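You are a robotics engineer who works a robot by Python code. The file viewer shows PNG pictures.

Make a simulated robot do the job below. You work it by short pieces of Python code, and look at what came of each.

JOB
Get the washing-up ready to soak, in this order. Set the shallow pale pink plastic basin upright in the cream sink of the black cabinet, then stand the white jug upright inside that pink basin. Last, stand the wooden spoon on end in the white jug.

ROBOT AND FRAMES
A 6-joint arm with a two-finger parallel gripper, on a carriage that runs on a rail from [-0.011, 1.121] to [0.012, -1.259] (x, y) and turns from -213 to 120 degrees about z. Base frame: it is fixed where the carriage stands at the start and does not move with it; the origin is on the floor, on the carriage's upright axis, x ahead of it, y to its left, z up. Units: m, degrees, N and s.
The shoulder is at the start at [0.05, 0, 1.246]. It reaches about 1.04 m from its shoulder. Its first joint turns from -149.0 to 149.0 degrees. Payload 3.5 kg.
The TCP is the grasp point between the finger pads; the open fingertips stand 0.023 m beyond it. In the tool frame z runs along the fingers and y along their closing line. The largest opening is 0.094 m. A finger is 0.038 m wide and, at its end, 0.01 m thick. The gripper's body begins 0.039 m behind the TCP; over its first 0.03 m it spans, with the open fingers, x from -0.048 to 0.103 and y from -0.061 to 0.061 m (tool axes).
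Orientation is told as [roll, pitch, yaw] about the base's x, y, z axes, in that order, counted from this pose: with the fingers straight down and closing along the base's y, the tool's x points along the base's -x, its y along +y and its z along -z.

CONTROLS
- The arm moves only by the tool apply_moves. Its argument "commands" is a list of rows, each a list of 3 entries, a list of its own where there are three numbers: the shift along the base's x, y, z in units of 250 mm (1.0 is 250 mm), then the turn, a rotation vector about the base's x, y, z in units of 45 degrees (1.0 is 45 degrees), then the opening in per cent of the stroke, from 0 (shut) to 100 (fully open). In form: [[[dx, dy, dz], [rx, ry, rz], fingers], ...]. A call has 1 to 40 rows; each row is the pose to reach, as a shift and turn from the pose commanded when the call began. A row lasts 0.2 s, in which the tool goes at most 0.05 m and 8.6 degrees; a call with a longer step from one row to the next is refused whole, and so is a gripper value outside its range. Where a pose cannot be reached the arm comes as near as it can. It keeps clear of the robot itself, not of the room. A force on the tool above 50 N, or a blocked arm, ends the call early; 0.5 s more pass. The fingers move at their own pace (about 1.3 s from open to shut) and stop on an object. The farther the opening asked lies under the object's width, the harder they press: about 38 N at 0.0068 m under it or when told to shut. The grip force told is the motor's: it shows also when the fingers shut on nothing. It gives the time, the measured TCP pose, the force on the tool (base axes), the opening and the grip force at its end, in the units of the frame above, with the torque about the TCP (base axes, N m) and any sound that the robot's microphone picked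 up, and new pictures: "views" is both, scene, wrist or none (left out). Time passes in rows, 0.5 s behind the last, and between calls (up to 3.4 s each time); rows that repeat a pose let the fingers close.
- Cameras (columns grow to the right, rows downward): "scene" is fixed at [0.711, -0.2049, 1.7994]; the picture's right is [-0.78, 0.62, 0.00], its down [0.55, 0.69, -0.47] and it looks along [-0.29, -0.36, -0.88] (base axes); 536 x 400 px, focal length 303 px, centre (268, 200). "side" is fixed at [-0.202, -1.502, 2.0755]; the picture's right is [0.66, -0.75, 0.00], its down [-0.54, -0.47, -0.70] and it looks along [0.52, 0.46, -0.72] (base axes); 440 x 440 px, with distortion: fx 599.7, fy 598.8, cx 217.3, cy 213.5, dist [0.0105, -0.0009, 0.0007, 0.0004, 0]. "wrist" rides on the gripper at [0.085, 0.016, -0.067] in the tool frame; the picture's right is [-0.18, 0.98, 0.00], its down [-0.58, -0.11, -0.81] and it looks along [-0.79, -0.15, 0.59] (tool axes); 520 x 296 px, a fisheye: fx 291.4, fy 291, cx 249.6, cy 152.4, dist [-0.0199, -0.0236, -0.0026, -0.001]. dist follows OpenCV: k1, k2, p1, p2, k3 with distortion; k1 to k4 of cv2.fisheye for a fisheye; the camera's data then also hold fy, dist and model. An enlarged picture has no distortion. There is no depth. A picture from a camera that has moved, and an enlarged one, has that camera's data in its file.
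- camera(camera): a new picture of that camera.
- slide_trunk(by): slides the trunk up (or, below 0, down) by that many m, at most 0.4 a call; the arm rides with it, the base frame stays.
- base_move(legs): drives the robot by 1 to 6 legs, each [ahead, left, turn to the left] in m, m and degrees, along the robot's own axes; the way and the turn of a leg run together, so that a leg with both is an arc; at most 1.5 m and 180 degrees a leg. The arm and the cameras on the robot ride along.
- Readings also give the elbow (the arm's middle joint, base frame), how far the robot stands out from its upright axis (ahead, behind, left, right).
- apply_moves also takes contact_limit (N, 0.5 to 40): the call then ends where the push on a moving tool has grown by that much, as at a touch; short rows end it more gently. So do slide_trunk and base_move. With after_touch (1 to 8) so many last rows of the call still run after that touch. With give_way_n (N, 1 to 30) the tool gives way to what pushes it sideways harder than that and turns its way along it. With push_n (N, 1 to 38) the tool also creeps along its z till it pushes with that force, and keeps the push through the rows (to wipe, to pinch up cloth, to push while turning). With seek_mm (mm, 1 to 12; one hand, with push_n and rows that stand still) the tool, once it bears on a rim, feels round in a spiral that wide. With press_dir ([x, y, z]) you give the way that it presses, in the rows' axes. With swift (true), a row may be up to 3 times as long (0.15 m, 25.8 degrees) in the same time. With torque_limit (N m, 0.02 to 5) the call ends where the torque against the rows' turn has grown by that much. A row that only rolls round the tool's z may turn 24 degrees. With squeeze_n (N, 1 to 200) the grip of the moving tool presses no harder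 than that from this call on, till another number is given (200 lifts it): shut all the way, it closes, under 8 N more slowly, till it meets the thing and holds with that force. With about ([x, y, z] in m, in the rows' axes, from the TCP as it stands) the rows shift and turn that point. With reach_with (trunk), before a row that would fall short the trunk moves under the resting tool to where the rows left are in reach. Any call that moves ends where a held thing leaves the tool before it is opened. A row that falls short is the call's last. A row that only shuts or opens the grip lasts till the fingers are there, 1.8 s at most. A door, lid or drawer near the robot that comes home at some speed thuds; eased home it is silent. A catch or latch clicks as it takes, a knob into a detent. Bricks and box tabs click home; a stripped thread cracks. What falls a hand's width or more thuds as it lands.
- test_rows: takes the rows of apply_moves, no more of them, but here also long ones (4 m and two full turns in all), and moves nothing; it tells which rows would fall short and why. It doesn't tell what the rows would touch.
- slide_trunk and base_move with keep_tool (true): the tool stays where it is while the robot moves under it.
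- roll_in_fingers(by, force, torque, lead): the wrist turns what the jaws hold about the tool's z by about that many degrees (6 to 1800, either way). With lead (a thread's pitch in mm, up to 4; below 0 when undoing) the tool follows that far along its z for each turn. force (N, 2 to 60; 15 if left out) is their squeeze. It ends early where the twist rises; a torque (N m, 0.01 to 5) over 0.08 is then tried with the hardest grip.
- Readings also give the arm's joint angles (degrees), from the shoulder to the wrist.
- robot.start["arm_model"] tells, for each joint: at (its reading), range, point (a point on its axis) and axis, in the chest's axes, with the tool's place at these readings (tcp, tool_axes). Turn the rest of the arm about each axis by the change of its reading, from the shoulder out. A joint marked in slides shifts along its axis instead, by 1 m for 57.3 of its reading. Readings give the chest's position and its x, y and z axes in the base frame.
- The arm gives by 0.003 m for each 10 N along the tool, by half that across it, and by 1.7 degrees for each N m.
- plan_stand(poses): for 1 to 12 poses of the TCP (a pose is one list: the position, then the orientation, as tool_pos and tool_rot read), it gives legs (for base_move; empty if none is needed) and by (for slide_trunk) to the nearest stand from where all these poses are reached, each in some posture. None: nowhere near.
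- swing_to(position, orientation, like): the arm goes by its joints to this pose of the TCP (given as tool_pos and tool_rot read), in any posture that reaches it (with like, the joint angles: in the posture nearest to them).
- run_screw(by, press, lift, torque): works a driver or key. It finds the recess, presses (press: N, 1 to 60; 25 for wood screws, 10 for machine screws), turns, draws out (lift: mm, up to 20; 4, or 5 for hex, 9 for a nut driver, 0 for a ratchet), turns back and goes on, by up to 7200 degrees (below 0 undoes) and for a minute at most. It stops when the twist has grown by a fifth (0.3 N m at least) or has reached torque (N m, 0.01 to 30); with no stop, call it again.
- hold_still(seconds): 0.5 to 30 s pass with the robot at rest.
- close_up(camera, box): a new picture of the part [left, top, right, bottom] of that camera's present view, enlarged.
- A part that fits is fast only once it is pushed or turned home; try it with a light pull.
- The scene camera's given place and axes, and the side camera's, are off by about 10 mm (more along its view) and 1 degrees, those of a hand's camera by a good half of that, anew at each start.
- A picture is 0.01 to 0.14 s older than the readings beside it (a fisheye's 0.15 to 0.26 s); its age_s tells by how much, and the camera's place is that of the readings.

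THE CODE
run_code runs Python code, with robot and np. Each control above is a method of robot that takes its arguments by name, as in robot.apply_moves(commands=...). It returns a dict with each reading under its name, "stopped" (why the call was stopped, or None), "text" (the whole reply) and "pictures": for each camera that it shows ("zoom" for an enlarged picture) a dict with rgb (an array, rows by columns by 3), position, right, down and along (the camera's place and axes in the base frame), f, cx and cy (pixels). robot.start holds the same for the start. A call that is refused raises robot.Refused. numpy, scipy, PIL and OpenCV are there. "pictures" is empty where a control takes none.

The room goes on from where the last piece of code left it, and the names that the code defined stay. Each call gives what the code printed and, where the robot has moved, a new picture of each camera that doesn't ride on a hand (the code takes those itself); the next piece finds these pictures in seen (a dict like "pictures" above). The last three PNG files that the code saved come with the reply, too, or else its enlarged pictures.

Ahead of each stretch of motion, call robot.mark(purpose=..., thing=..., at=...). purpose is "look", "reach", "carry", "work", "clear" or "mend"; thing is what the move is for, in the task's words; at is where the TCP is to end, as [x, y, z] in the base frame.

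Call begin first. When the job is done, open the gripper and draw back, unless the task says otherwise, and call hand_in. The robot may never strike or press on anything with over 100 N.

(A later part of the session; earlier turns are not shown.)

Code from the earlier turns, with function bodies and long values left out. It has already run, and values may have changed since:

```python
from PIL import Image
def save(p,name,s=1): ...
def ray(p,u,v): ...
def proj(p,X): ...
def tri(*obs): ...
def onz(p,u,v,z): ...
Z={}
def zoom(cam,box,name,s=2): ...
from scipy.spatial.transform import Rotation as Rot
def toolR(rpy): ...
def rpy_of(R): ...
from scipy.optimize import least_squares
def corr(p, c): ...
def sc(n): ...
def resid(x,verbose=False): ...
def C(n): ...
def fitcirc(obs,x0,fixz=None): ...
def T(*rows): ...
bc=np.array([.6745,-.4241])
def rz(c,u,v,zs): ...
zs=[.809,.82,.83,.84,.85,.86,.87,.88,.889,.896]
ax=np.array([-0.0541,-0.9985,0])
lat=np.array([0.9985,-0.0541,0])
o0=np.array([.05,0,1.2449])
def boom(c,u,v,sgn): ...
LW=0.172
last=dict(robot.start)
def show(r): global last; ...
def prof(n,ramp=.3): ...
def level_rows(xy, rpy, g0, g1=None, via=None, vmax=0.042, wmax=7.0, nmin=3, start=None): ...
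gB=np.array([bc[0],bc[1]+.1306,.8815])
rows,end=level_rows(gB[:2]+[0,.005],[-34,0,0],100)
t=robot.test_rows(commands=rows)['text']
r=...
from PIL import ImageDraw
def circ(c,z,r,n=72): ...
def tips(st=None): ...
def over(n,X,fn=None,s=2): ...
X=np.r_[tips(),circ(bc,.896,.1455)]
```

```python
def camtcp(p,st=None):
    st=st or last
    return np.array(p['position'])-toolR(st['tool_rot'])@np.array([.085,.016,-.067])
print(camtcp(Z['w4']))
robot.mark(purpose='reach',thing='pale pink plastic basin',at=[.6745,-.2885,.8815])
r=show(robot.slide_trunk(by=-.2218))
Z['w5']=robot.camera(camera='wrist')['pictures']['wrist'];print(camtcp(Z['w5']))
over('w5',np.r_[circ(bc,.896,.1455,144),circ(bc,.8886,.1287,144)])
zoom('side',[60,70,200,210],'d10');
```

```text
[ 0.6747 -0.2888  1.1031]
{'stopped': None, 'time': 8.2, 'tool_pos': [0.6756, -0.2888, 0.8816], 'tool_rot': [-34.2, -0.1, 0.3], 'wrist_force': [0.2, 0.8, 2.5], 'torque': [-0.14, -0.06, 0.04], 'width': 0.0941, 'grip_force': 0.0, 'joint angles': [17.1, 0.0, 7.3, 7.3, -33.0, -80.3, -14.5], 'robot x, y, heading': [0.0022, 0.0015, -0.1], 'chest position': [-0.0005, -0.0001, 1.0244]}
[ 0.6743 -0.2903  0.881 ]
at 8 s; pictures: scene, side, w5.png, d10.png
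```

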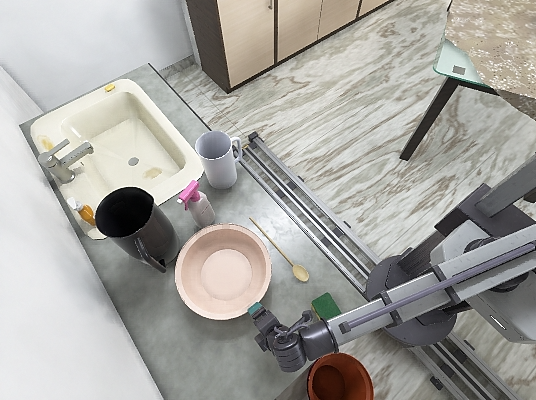

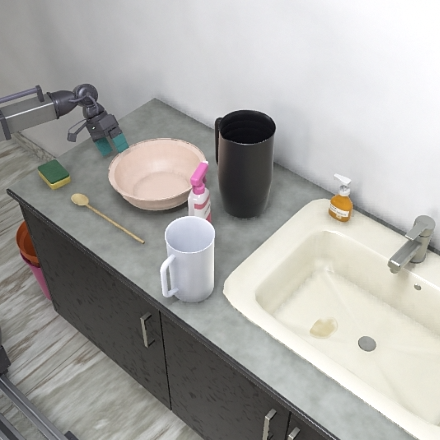

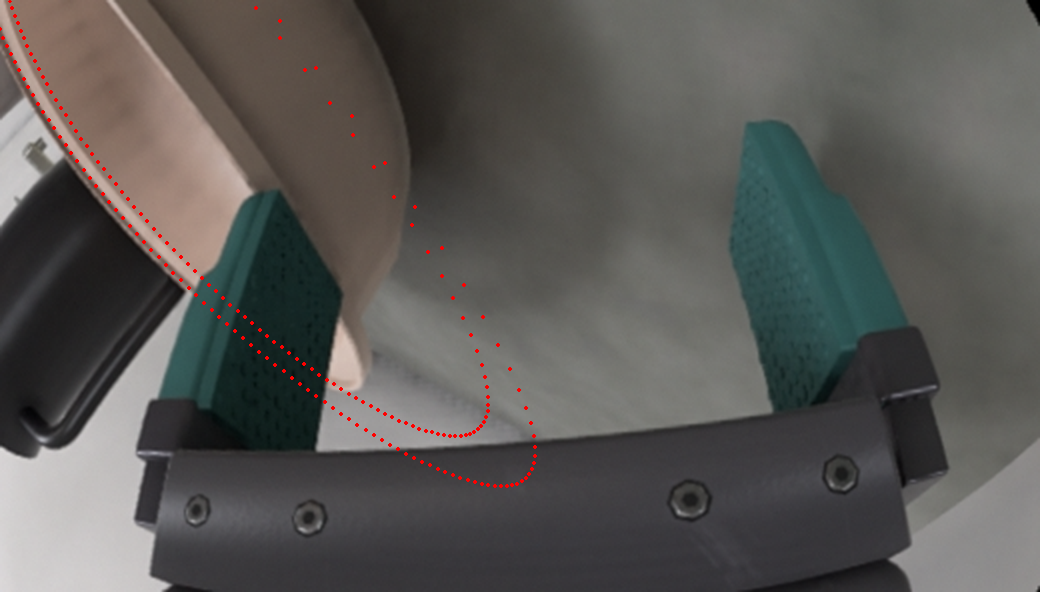

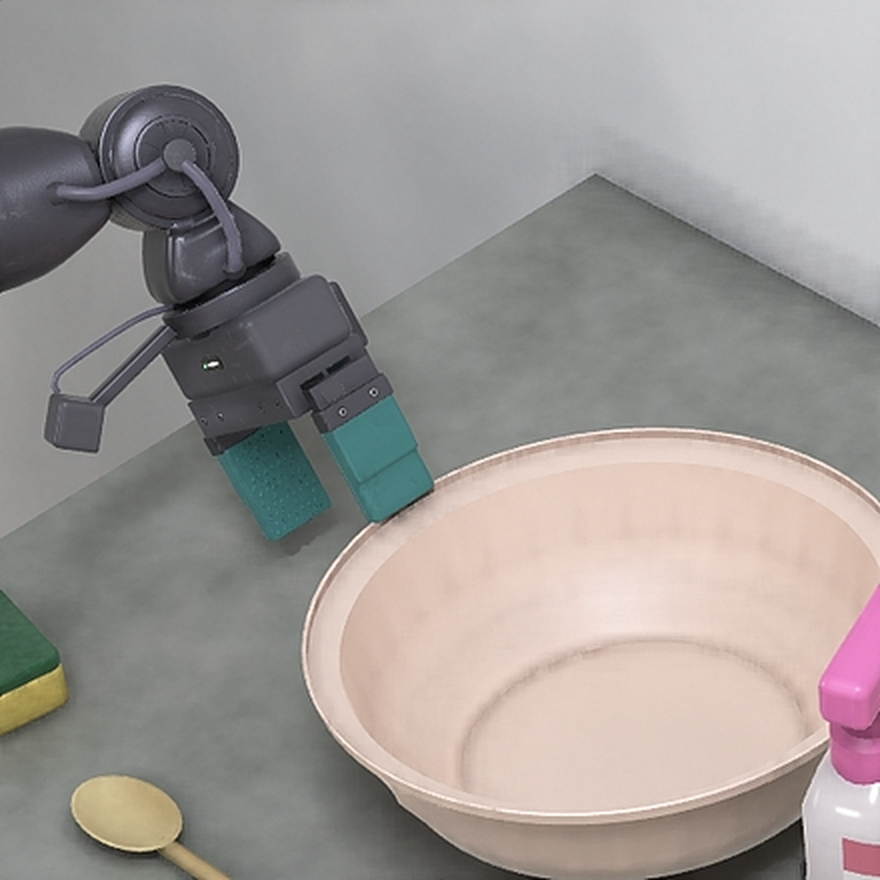

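```python
print(r['text'])
zoom('scene',[140,170,340,345],'s8')
zoom('side',[85,95,285,225],'d11')
zoom('wrist',[60,20,260,240],'w6');
```

```text
time: 8.2
tool_pos: [0.6756, -0.2888, 0.8816]
tool_rot: [-34.2, -0.1, 0.3]
wrist_force: [0.2, 0.8, 2.5]
torque: [-0.14, -0.06, 0.04]
width: 0.0941
grip_force: 0.0
joint angles: [17.1, 0.0, 7.3, 7.3, -33.0, -80.3, -14.5]
elbow: [0.5796, -0.1614, 1.0246]
trunk travel left (down, up): [-0.549, 0.421]
robot x, y, heading: [0.0022, 0.0015, -0.1]
stands out: [0.723, 0.218, 1.332, 1.47]
chest position: [-0.0005, -0.0001, 1.0244]
chest axes: [[1.0, 0.0001, 0.0002], [-0.0001, 1.0, -0.0002], [-0.0002, 0.0002, 1.0]]
at 8 s; pictures: s8.png, d11.png, w6.png
```

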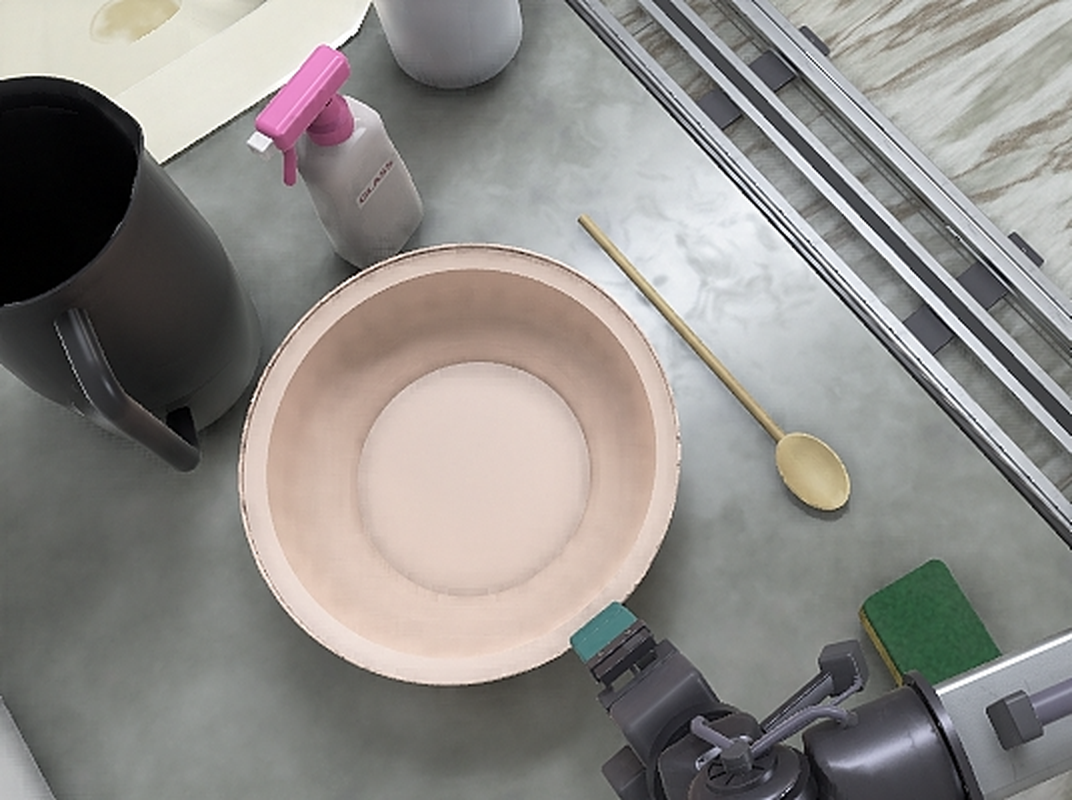

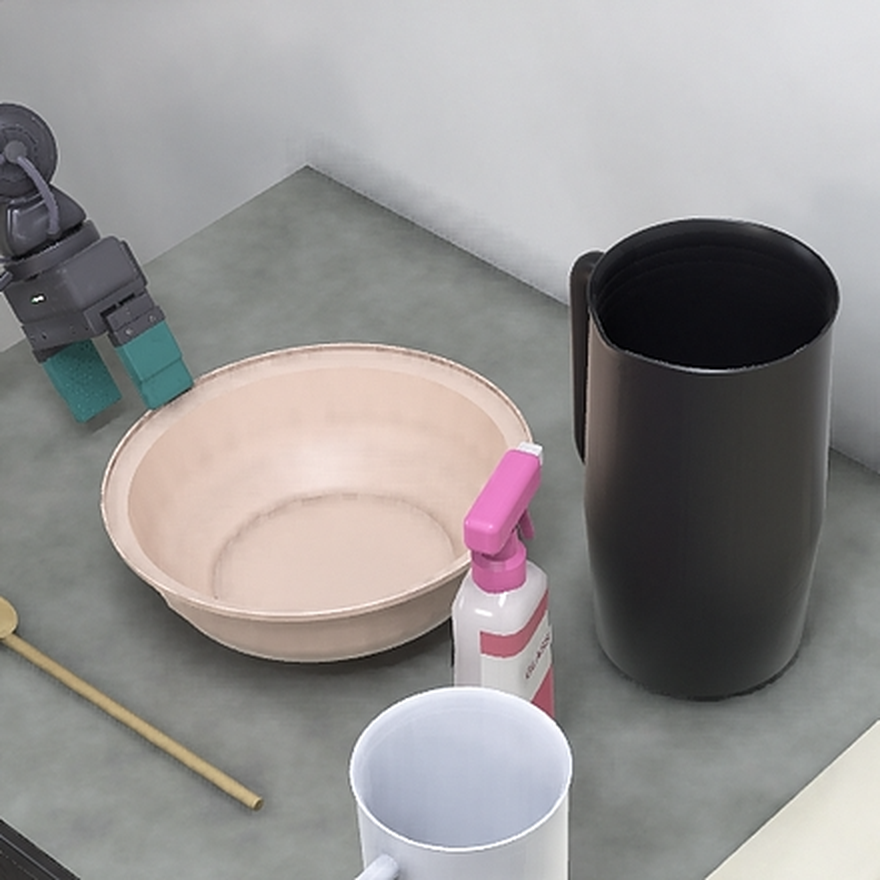

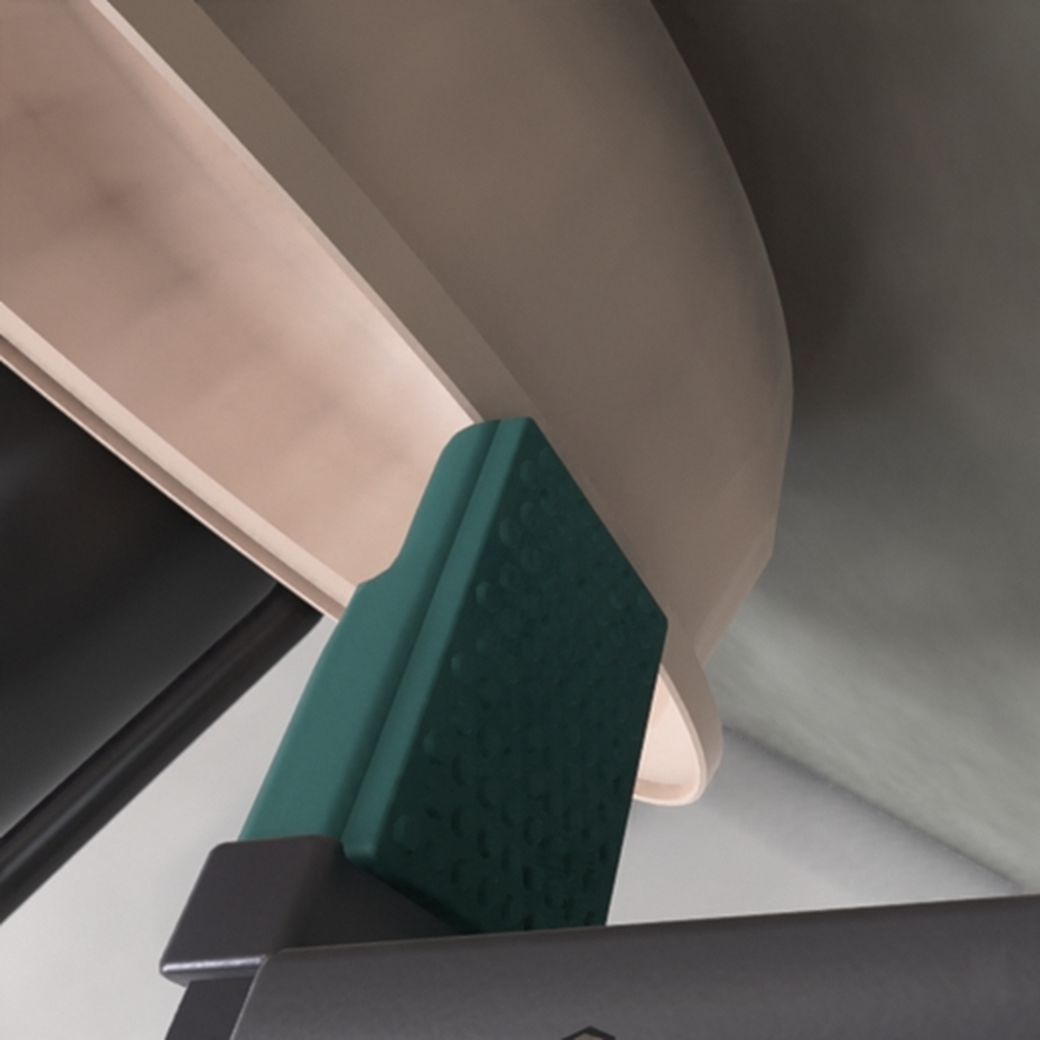

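```python
def fit_basin(rim,inner,floor,x0):
    def f(x):
        R=Rot.from_rotvec([x[3],x[4],0]).as_matrix();n=R[:,2];out=[]
        for L,h,rad in ((rim,.087,.1450),(inner,.0798,.1287),(floor,.0023,.0835)):
            c0=x[:3]+n*h
            for c,u,v in L:
                o,d=ray(C(c),u/2,v/2);X=o+d*((c0-o)@n)/(d@n);out.append((np.linalg.norm(X-c0)-rad))
        return out
    s=least_squares(f,list(x0)+[0,0]);return s.x[:3],np.degrees(s.x[3:]),np.round(s.fun,4)
print(fit_basin([('s8',239,475),('s8',470,243),('s8',681,455),('s8',455,686),('d11',101,500),('d11',340,343),('d11',300,619),('d11',520,412)],
 [('s8',267,470),('s8',470,268),('s8',657,455),('s8',460,658),('d11',128,505),('d11',340,366)],
 [('s8',358,482),('s8',478,361),('s8',592,472),('s8',472,597),('d11',214,575),('d11',340,493)],[.67,-.48,.81]))
print(tips())
```

```text
(array([ 0.6792, -0.4949,  0.8154]), array([-3.8742, -0.1518]), array([ 0.0002,  0.0001, -0.0004,  0.0009,  0.0002,  0.0011,  0.0004,
        0.0002,  0.0001,  0.0004,  0.0002,  0.0005, -0.0002, -0.0001,
       -0.0007,  0.0004,  0.0004, -0.0001, -0.0005, -0.0009]))
[[ 0.6949 -0.3488  0.8947]
 [ 0.6949 -0.3405  0.8891]
 [ 0.6945 -0.2627  0.8362]
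 [ 0.6945 -0.2544  0.8305]
 [ 0.6569 -0.349   0.8946]
 [ 0.6569 -0.3407  0.889 ]
 [ 0.6565 -0.2629  0.8361]
 [ 0.6565 -0.2546  0.8305]
 [ 0.6947 -0.3147  0.9271]
 [ 0.6943 -0.2369  0.8742]
 [ 0.6567 -0.3149  0.927 ]
 [ 0.6563 -0.2371  0.8741]]
at 8 s; pictures: none, as the robot has not moved
```

```python
bc=np.array([.679,-.4951])
p0=np.array([.6745,-.2888,.8813]);wz=p0[2]+LW*np.cos(np.radians(34))
rows=[]
seq=[(-.3406,35.5),(-.341,38),(-.345,40),(-.357,40.5),(-.377,39.5),(-.398,37.2),(-.411,35),(-.4163,34)]
for i,(ty,a) in enumerate(seq):
    ar=np.radians(a);s=(ty-seq[0][0])/(seq[-1][0]-seq[0][0])
    p=np.array([p0[0]+(bc[0]-p0[0])*s,ty+.023*np.sin(ar)+.047*np.cos(ar),wz-LW*np.cos(ar)])
    rows.append([((p-p0)/.25).tolist(),[-(a-34)/45,0,0],100])
t=robot.test_rows(commands=rows)['text'];print(p,t)
if t.startswith('every'):
    robot.mark(purpose='mend',thing='pale pink plastic basin',at=p.tolist())
    r=show(robot.apply_moves(commands=rows,views='wrist'))
    Z['w7']=robot.camera(camera='wrist')['pictures']['wrist'];print(camtcp(Z['w7']))
    X=np.r_[circ(bc,.896,.145,144),circ(bc,.8886,.1287,144)]
    over('w7',X);zoom('scene',[140,170,340,345],'s9');over('s9',X[::3]);zoom('side',[85,95,285,225],'d12');over('d12',X[::3])
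```

```text
[ 0.679  -0.3645  0.8813] every row is in reach
{'stopped': None, 'time': 10.4, 'tool_pos': [0.6797, -0.3652, 0.8808], 'tool_rot': [-34.3, 0.0, 0.2], 'wrist_force': [0.6, -0.2, 0.9], 'torque': [0.01, 0.02, 0.03], 'width': 0.0941, 'grip_force': 0.0, 'joint angles': [23.0, 0.0, 8.1, 8.1, -32.1, -77.3, -19.6], 'robot x, y, heading': [0.0022, 0.0015, -0.1], 'chest position': [-0.0003, -0.0003, 1.0239]}
["joints allow a turn about the tool's z of: [190.0, -150.0]"]
[ 0.6799 -0.3657  0.8811]
at 10 s; pictures: scene, side, w7.png, s9.png, d12.png
```

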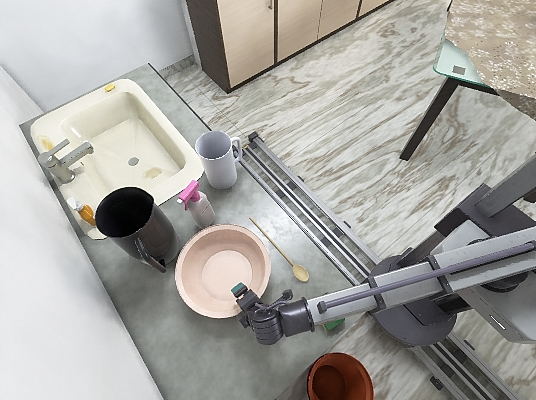

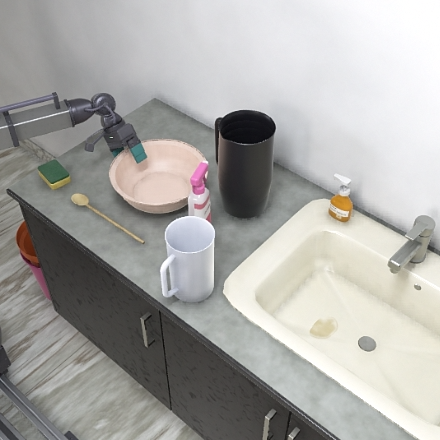

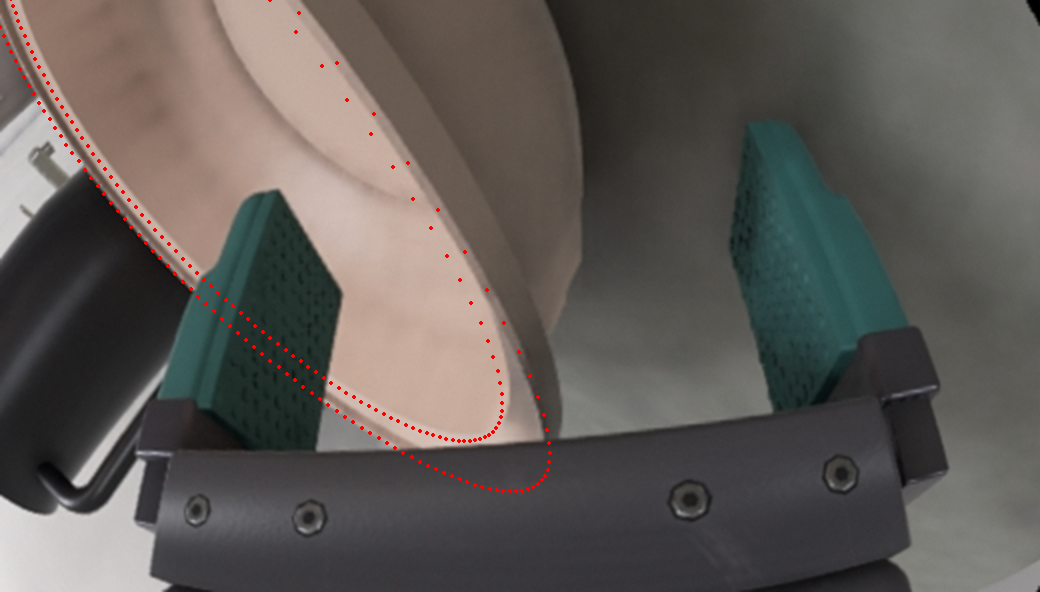

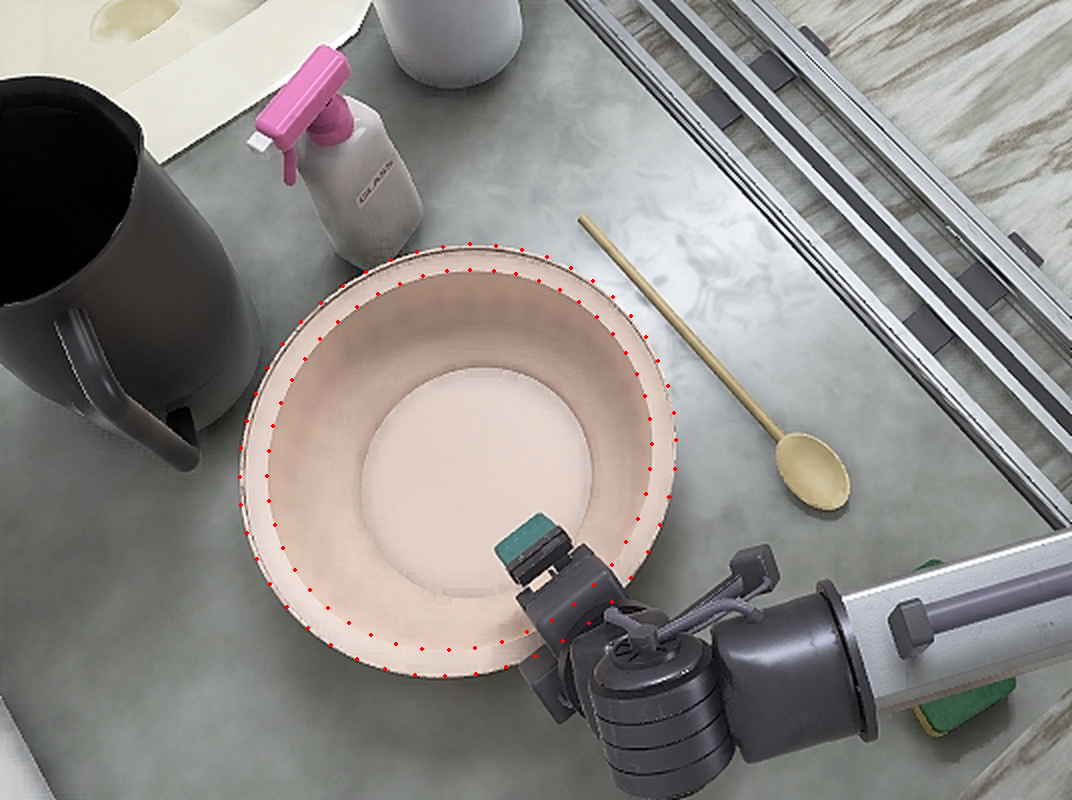

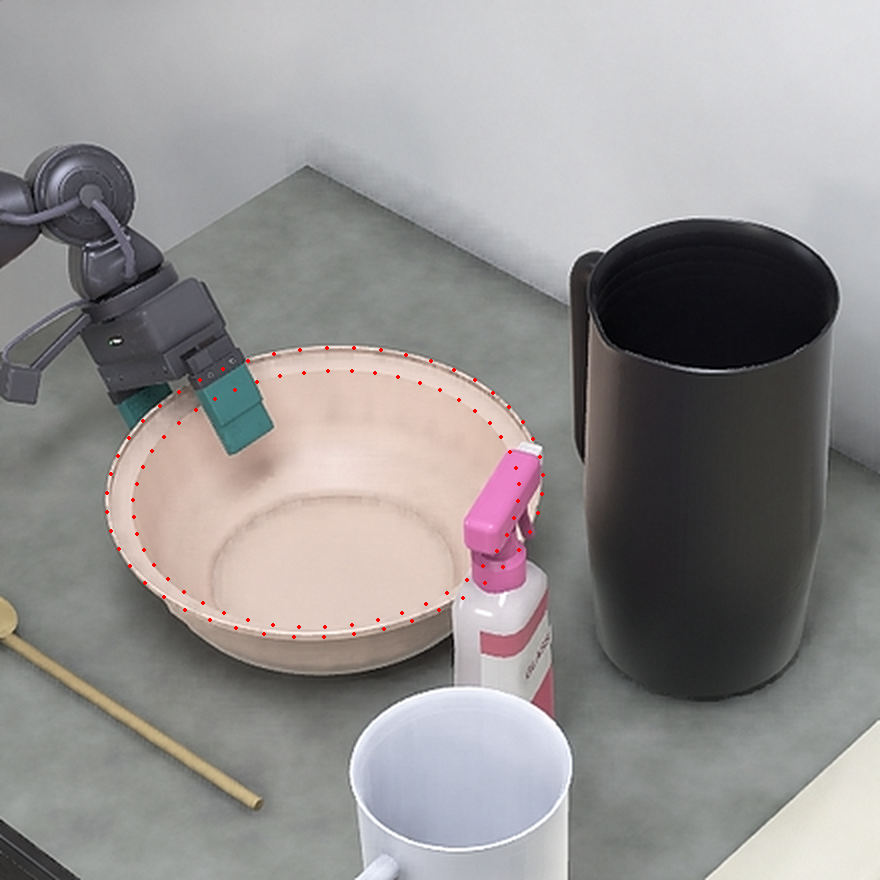

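```python
robot.mark(purpose='reach',thing='pale pink plastic basin',at=[.68,-.365,.881])
r=show(robot.apply_moves(commands=[[[0,0,0],[0,0,0],0]]))
Z['w8']=robot.camera(camera='wrist')['pictures']['wrist'];print(camtcp(Z['w8']))
over('w8',X);zoom('scene',[140,170,340,345],'s9');over('s9',X[::3]);zoom('side',[85,95,285,225],'d12');over('d12',X[::3])
print('black handle',tri((C('s8'),100/2,410/2),(C('w7'),85/2,505/2)),tri((C('s8'),188/2,462/2),(C('w4'),374/2,92/2)))
```

```text
{'stopped': None, 'time': 12.3, 'tool_pos': [0.6798, -0.3654, 0.8808], 'tool_rot': [-33.9, 0.2, 0.1], 'wrist_force': [1.0, 0.2, 0.0], 'torque': [0.16, -0.01, 0.0], 'width': 0.0111, 'grip_force': 37.9, 'joint angles': [23.1, 0.0, 8.2, 8.2, -31.6, -77.4, -19.8], 'robot x, y, heading': [0.0022, 0.0015, -0.1], 'chest position': [-0.0002, -0.0003, 1.0248]}
['mean force: [0.01, 0.11, 0.11]', "joints allow a turn about the tool's z of: [190.0, -150.0]"]
[ 0.6797 -0.3664  0.8811]
black handle (array([ 0.8298, -0.5948,  1.042 ]), [0.004847535460364578, 0.0048475354603646536]) (array([ 0.8273, -0.6003,  0.8899]), [3.0189775601975106e-05, 3.0189775601854763e-05])
at 12 s; pictures: scene, side, w8.png, s9.png, d12.png
```

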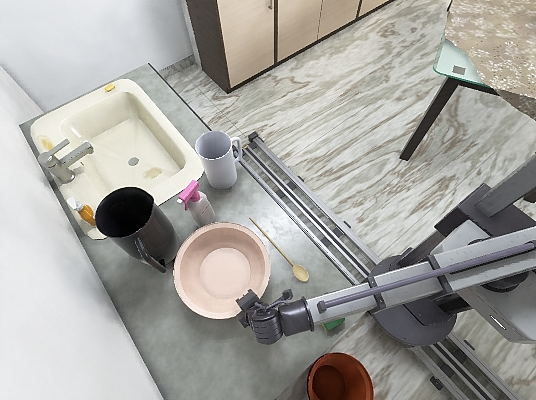

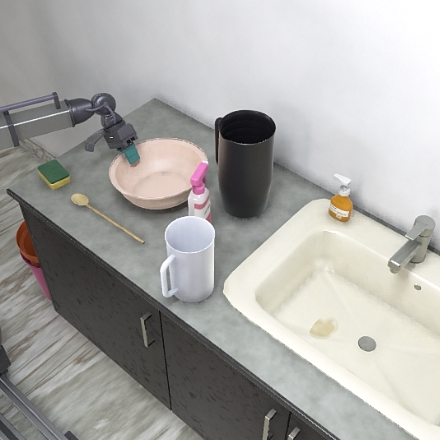

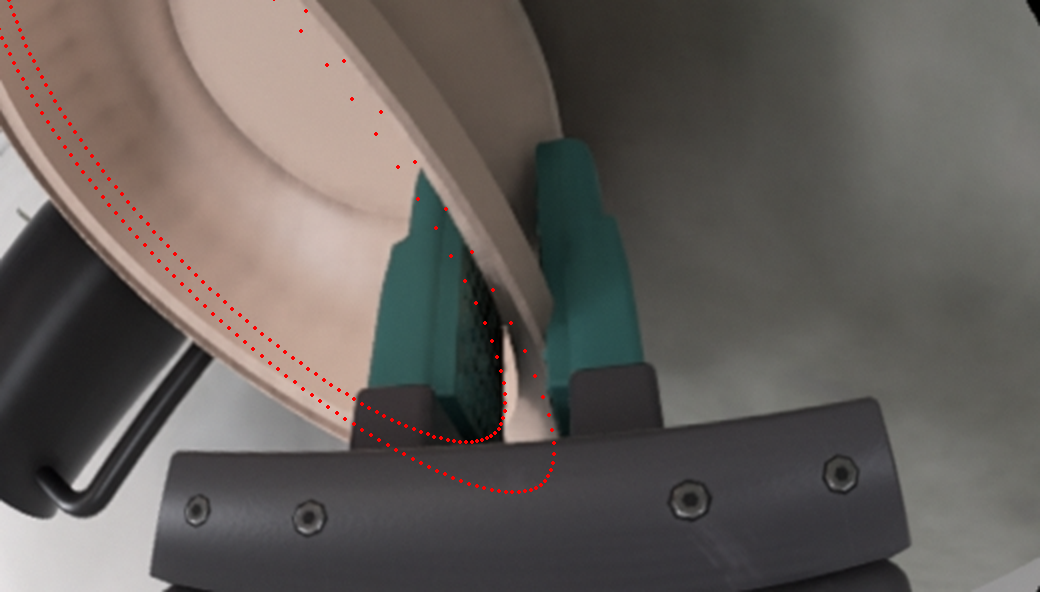

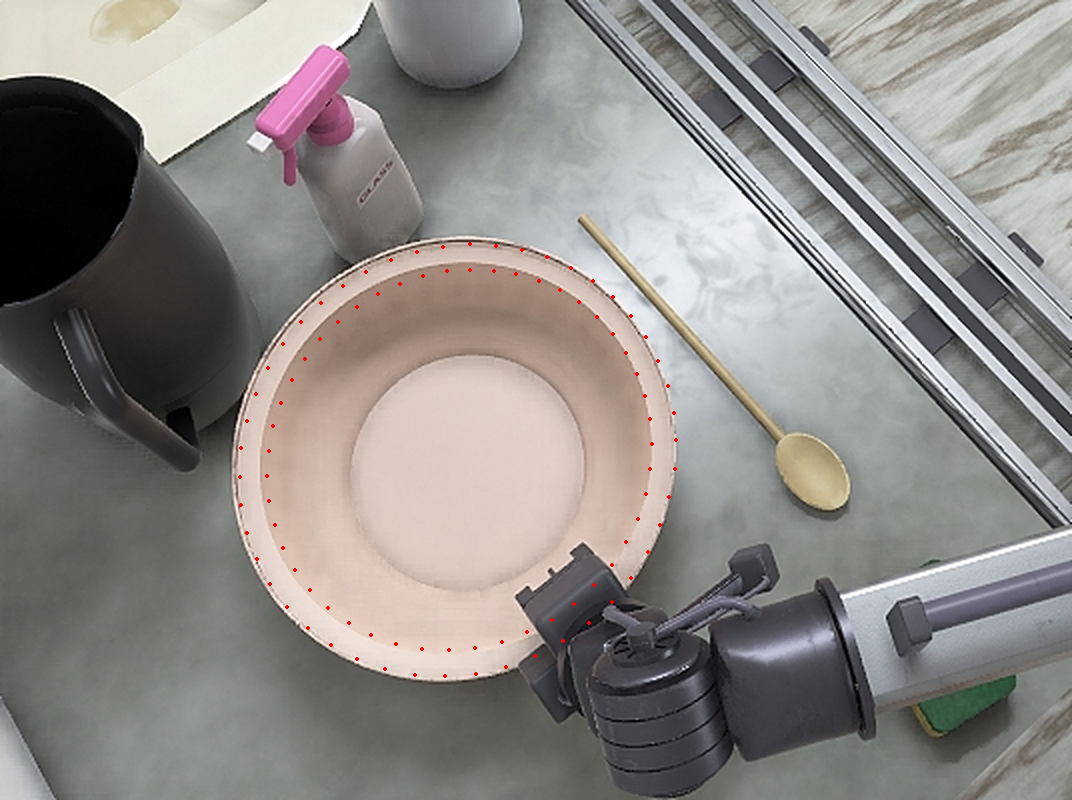

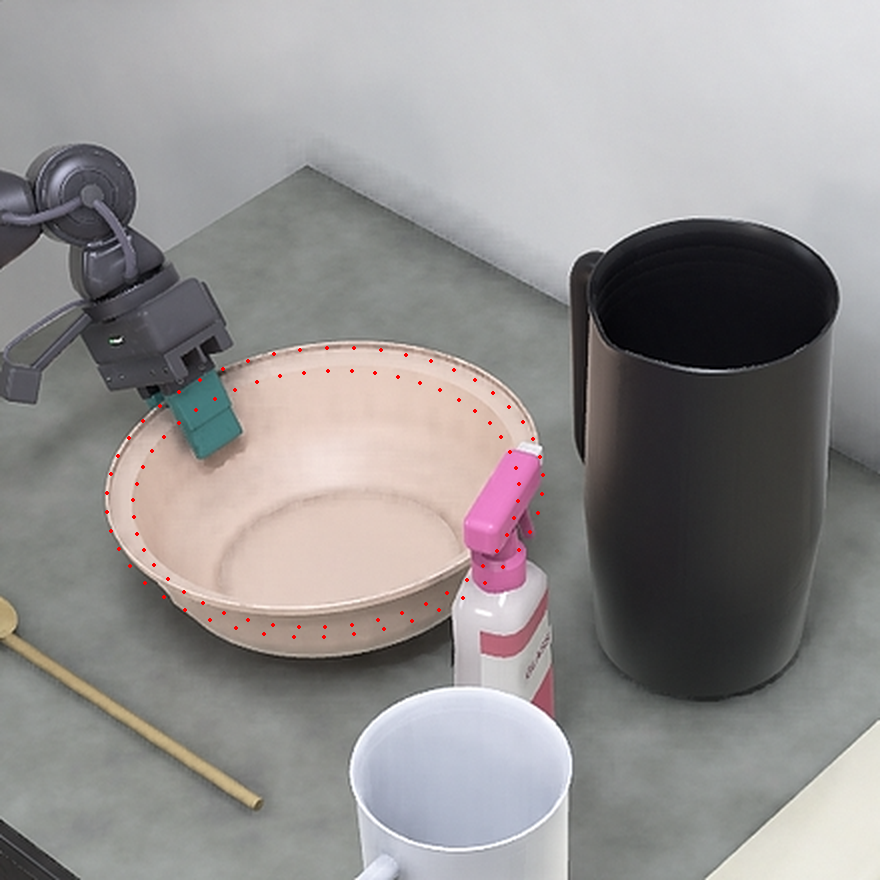

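```python
robot.mark(purpose='carry',thing='pale pink plastic basin',at=[.68,-.365,1.221])
r=show(robot.slide_trunk(by=.34,contact_limit=8))
Z['w9']=robot.camera(camera='wrist')['pictures']['wrist'];print(camtcp(Z['w9']))
save(Z['w9'],'w9.png',2);zoom('scene',[110,140,350,320],'s10');zoom('side',[60,0,240,160],'d13');
```

```text
{'stopped': None, 'time': 34.0, 'tool_pos': [0.6789, -0.365, 1.2202], 'tool_rot': [-33.9, 0.1, 0.2], 'wrist_force': [0.3, 0.5, -0.7], 'torque': [0.19, 0.0, -0.01], 'width': 0.0111, 'grip_force': 38.2, 'joint angles': [23.1, 0.0, 8.2, 8.2, -31.7, -77.3, -19.8], 'robot x, y, heading': [0.0022, 0.0015, -0.1], 'chest position': [-0.0016, -0.0002, 1.3632]}
[ 0.6803 -0.3652  1.2198]
at 34 s; pictures: scene, side, w9.png, s10.png, d13.png
```

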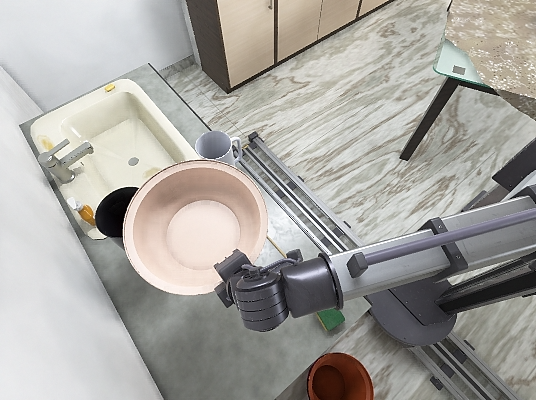

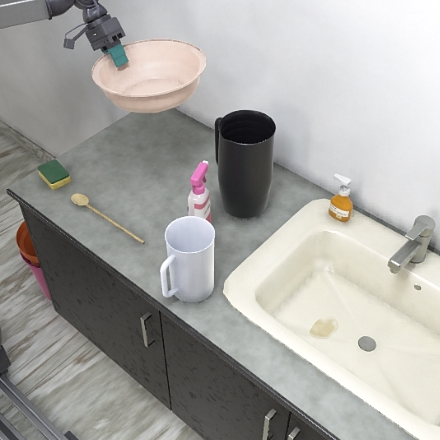

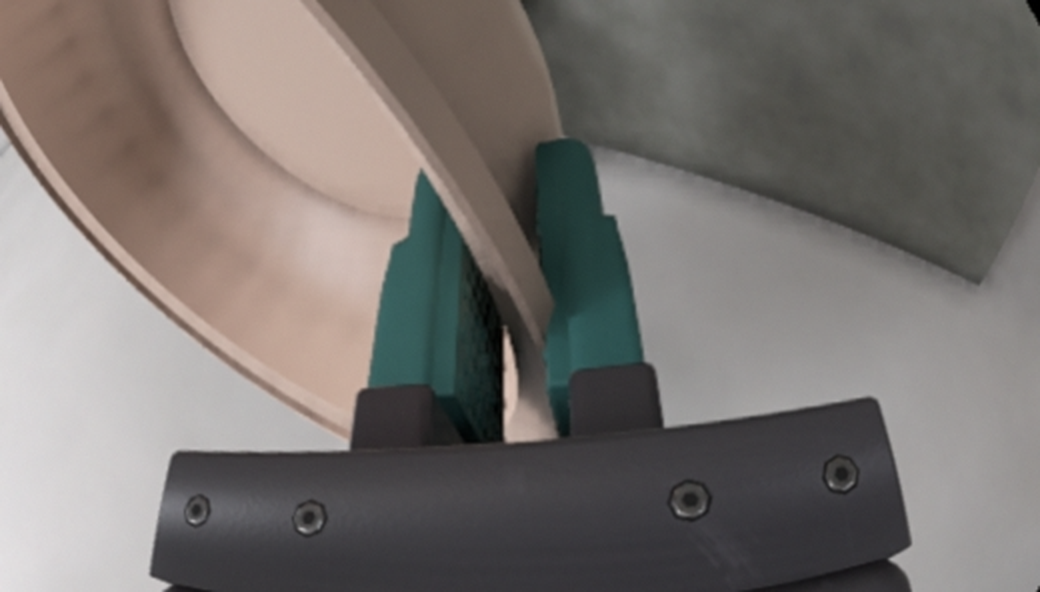

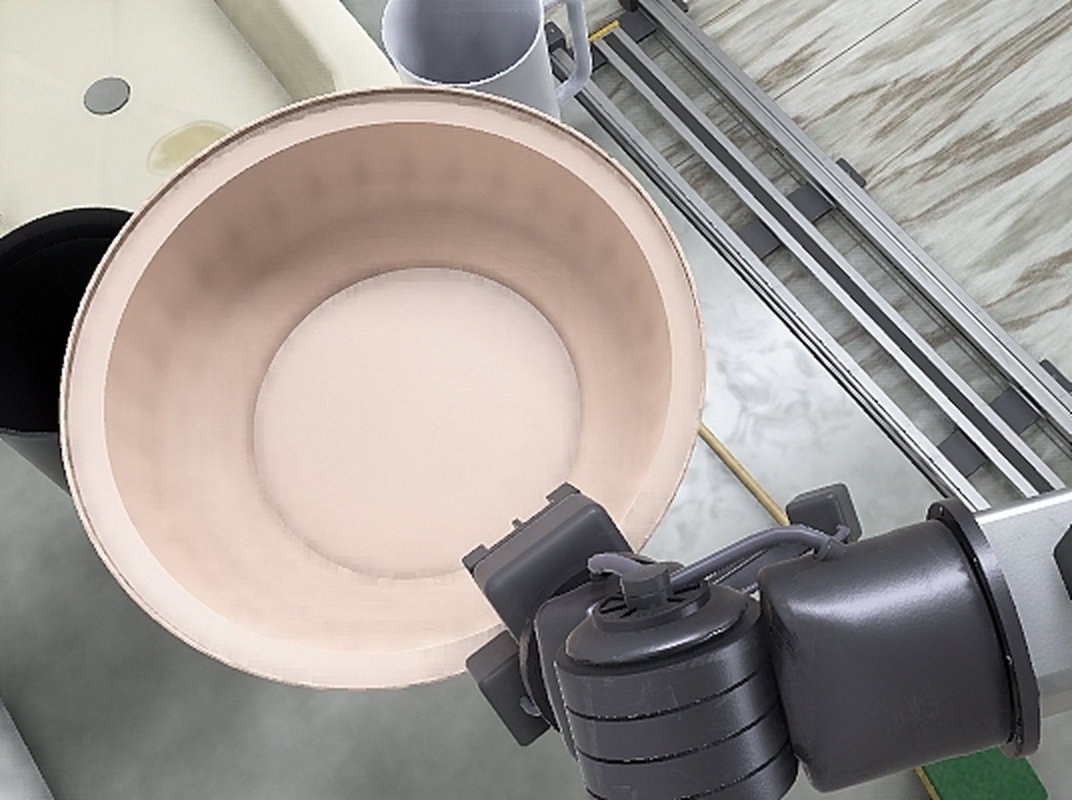

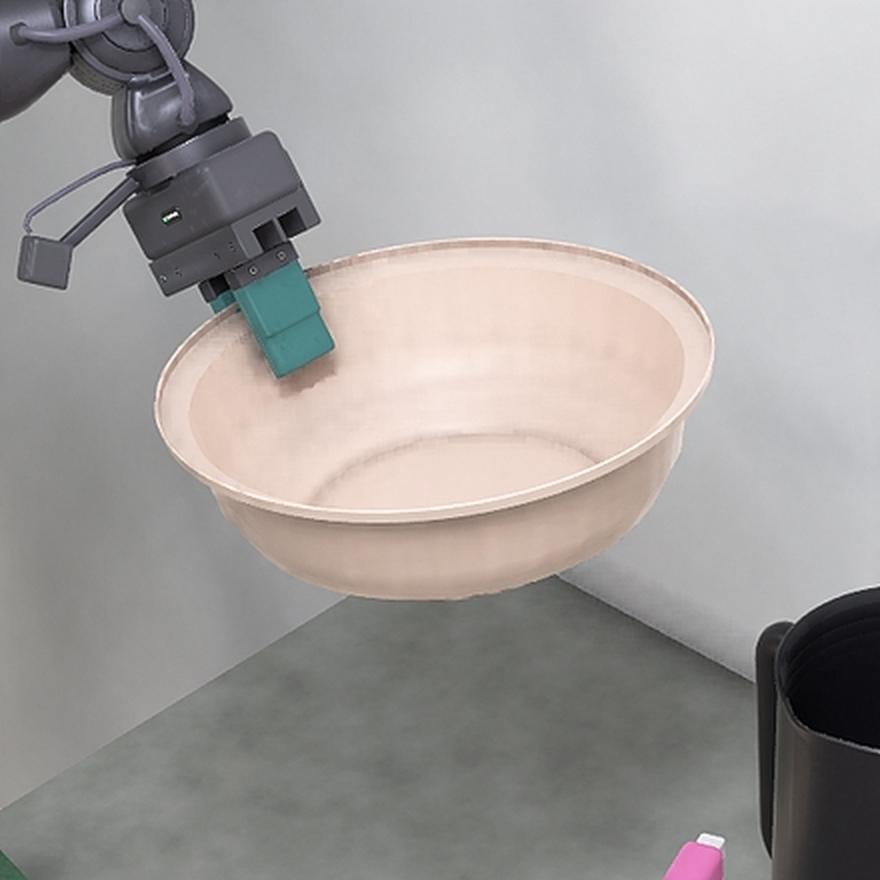

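```python
b,tl,e=fit_basin([('s10',60,425),('s10',410,85),('s10',706,360),('s10',350,689),('d13',153,410),('d13',500,237),('d13',715,345),('d13',360,517)],
 [('s10',104,412),('s10',410,121),('s10',672,365),('s10',360,651),('d13',189,418),('d13',684,355)],
 [('s10',253,432),('s10',425,267),('s10',581,410),('s10',410,580),('d13',490,434)],[.68,-.5,1.15])
print(b,tl,e)
tcp=camtcp(Z['w9']);Rt=toolR(last['tool_rot'])
b_t=Rt.T@(b-tcp);n_t=Rt.T@Rot.from_rotvec(np.radians([tl[0],tl[1],0])).as_matrix()[:,2];print(b_t,n_t)
assert b[2]-.01>1.13
robot.mark(purpose='carry',thing='pale pink plastic basin',at=[.688,-1.205,1.22])
r=show(robot.base_move(legs=[[0.008,-.84,0]]))
Z['w10']=robot.camera(camera='wrist')['pictures']['wrist'];print(camtcp(Z['w10']))
save(Z['w10'],'w10.png',2)
```

```text
[ 0.6805 -0.5013  1.1594] [-5.2844 -0.144 ] [ 0.0004 -0.0001 -0.0012 -0.0004  0.001   0.0018 -0.0004 -0.0003  0.0002
 -0.0002 -0.0003 -0.0003  0.0003 -0.0006 -0.0003 -0.0002 -0.0006  0.0002
 -0.0024]
[ 0.0001 -0.0794  0.126 ] [ 0.0039 -0.4789 -0.8778]
{'stopped': None, 'time': 38.6, 'tool_pos': [0.6864, -1.2059, 1.2219], 'tool_rot': [-34.2, 0.1, 0.1], 'wrist_force': [0.4, -0.1, -0.5], 'torque': [0.13, 0.0, -0.02], 'width': 0.0111, 'grip_force': 37.8, 'joint angles': [23.0, 0.0, 8.1, 8.1, -31.9, -77.3, -19.6], 'robot x, y, heading': [0.0091, -0.8369, -0.0], 'chest position': [0.0081, -0.8387, 1.3641]}
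[ 0.6864 -1.2064  1.2215]
at 39 s; pictures: scene, side, w10.png
```

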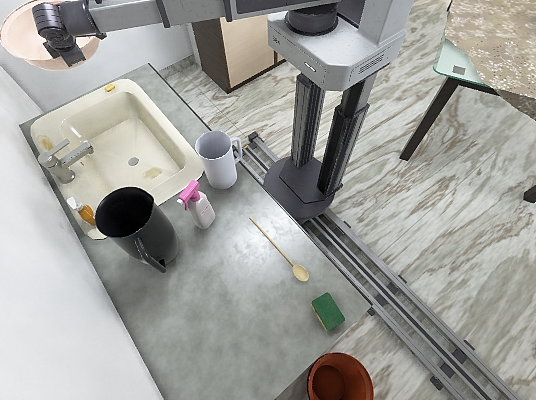

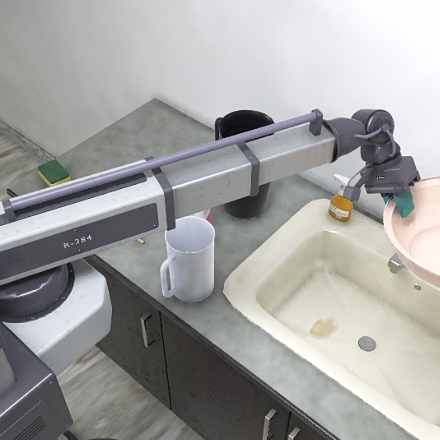

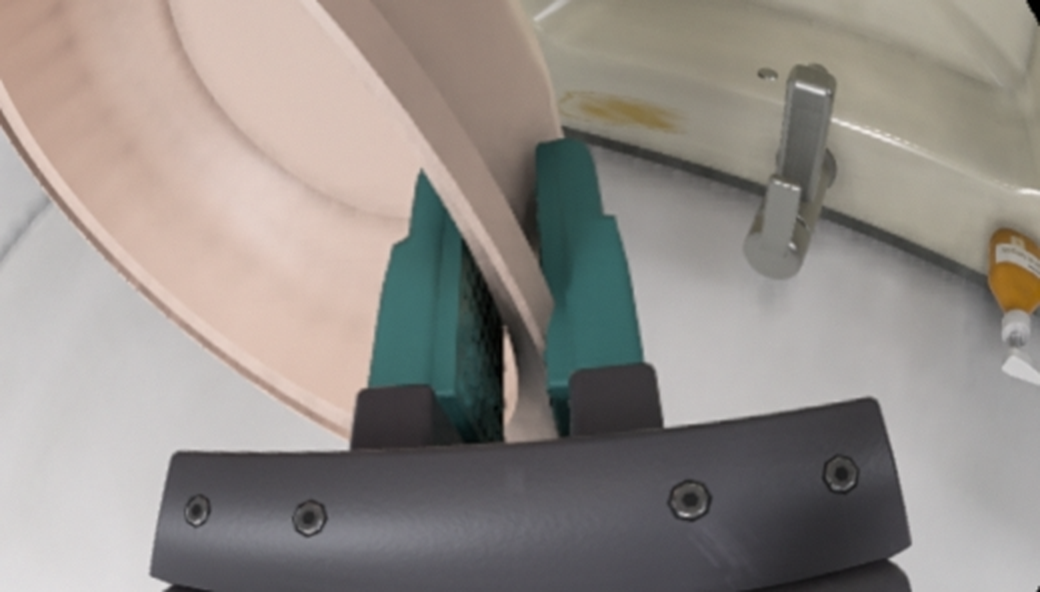

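```python
zoom('wrist',[365,20,435,110],'w11');zoom('side',[375,215,440,285],'d14');zoom('scene',[50,130,105,175],'s11');
```

```text
at 39 s; pictures: w11.png, d14.png, s11.png
```

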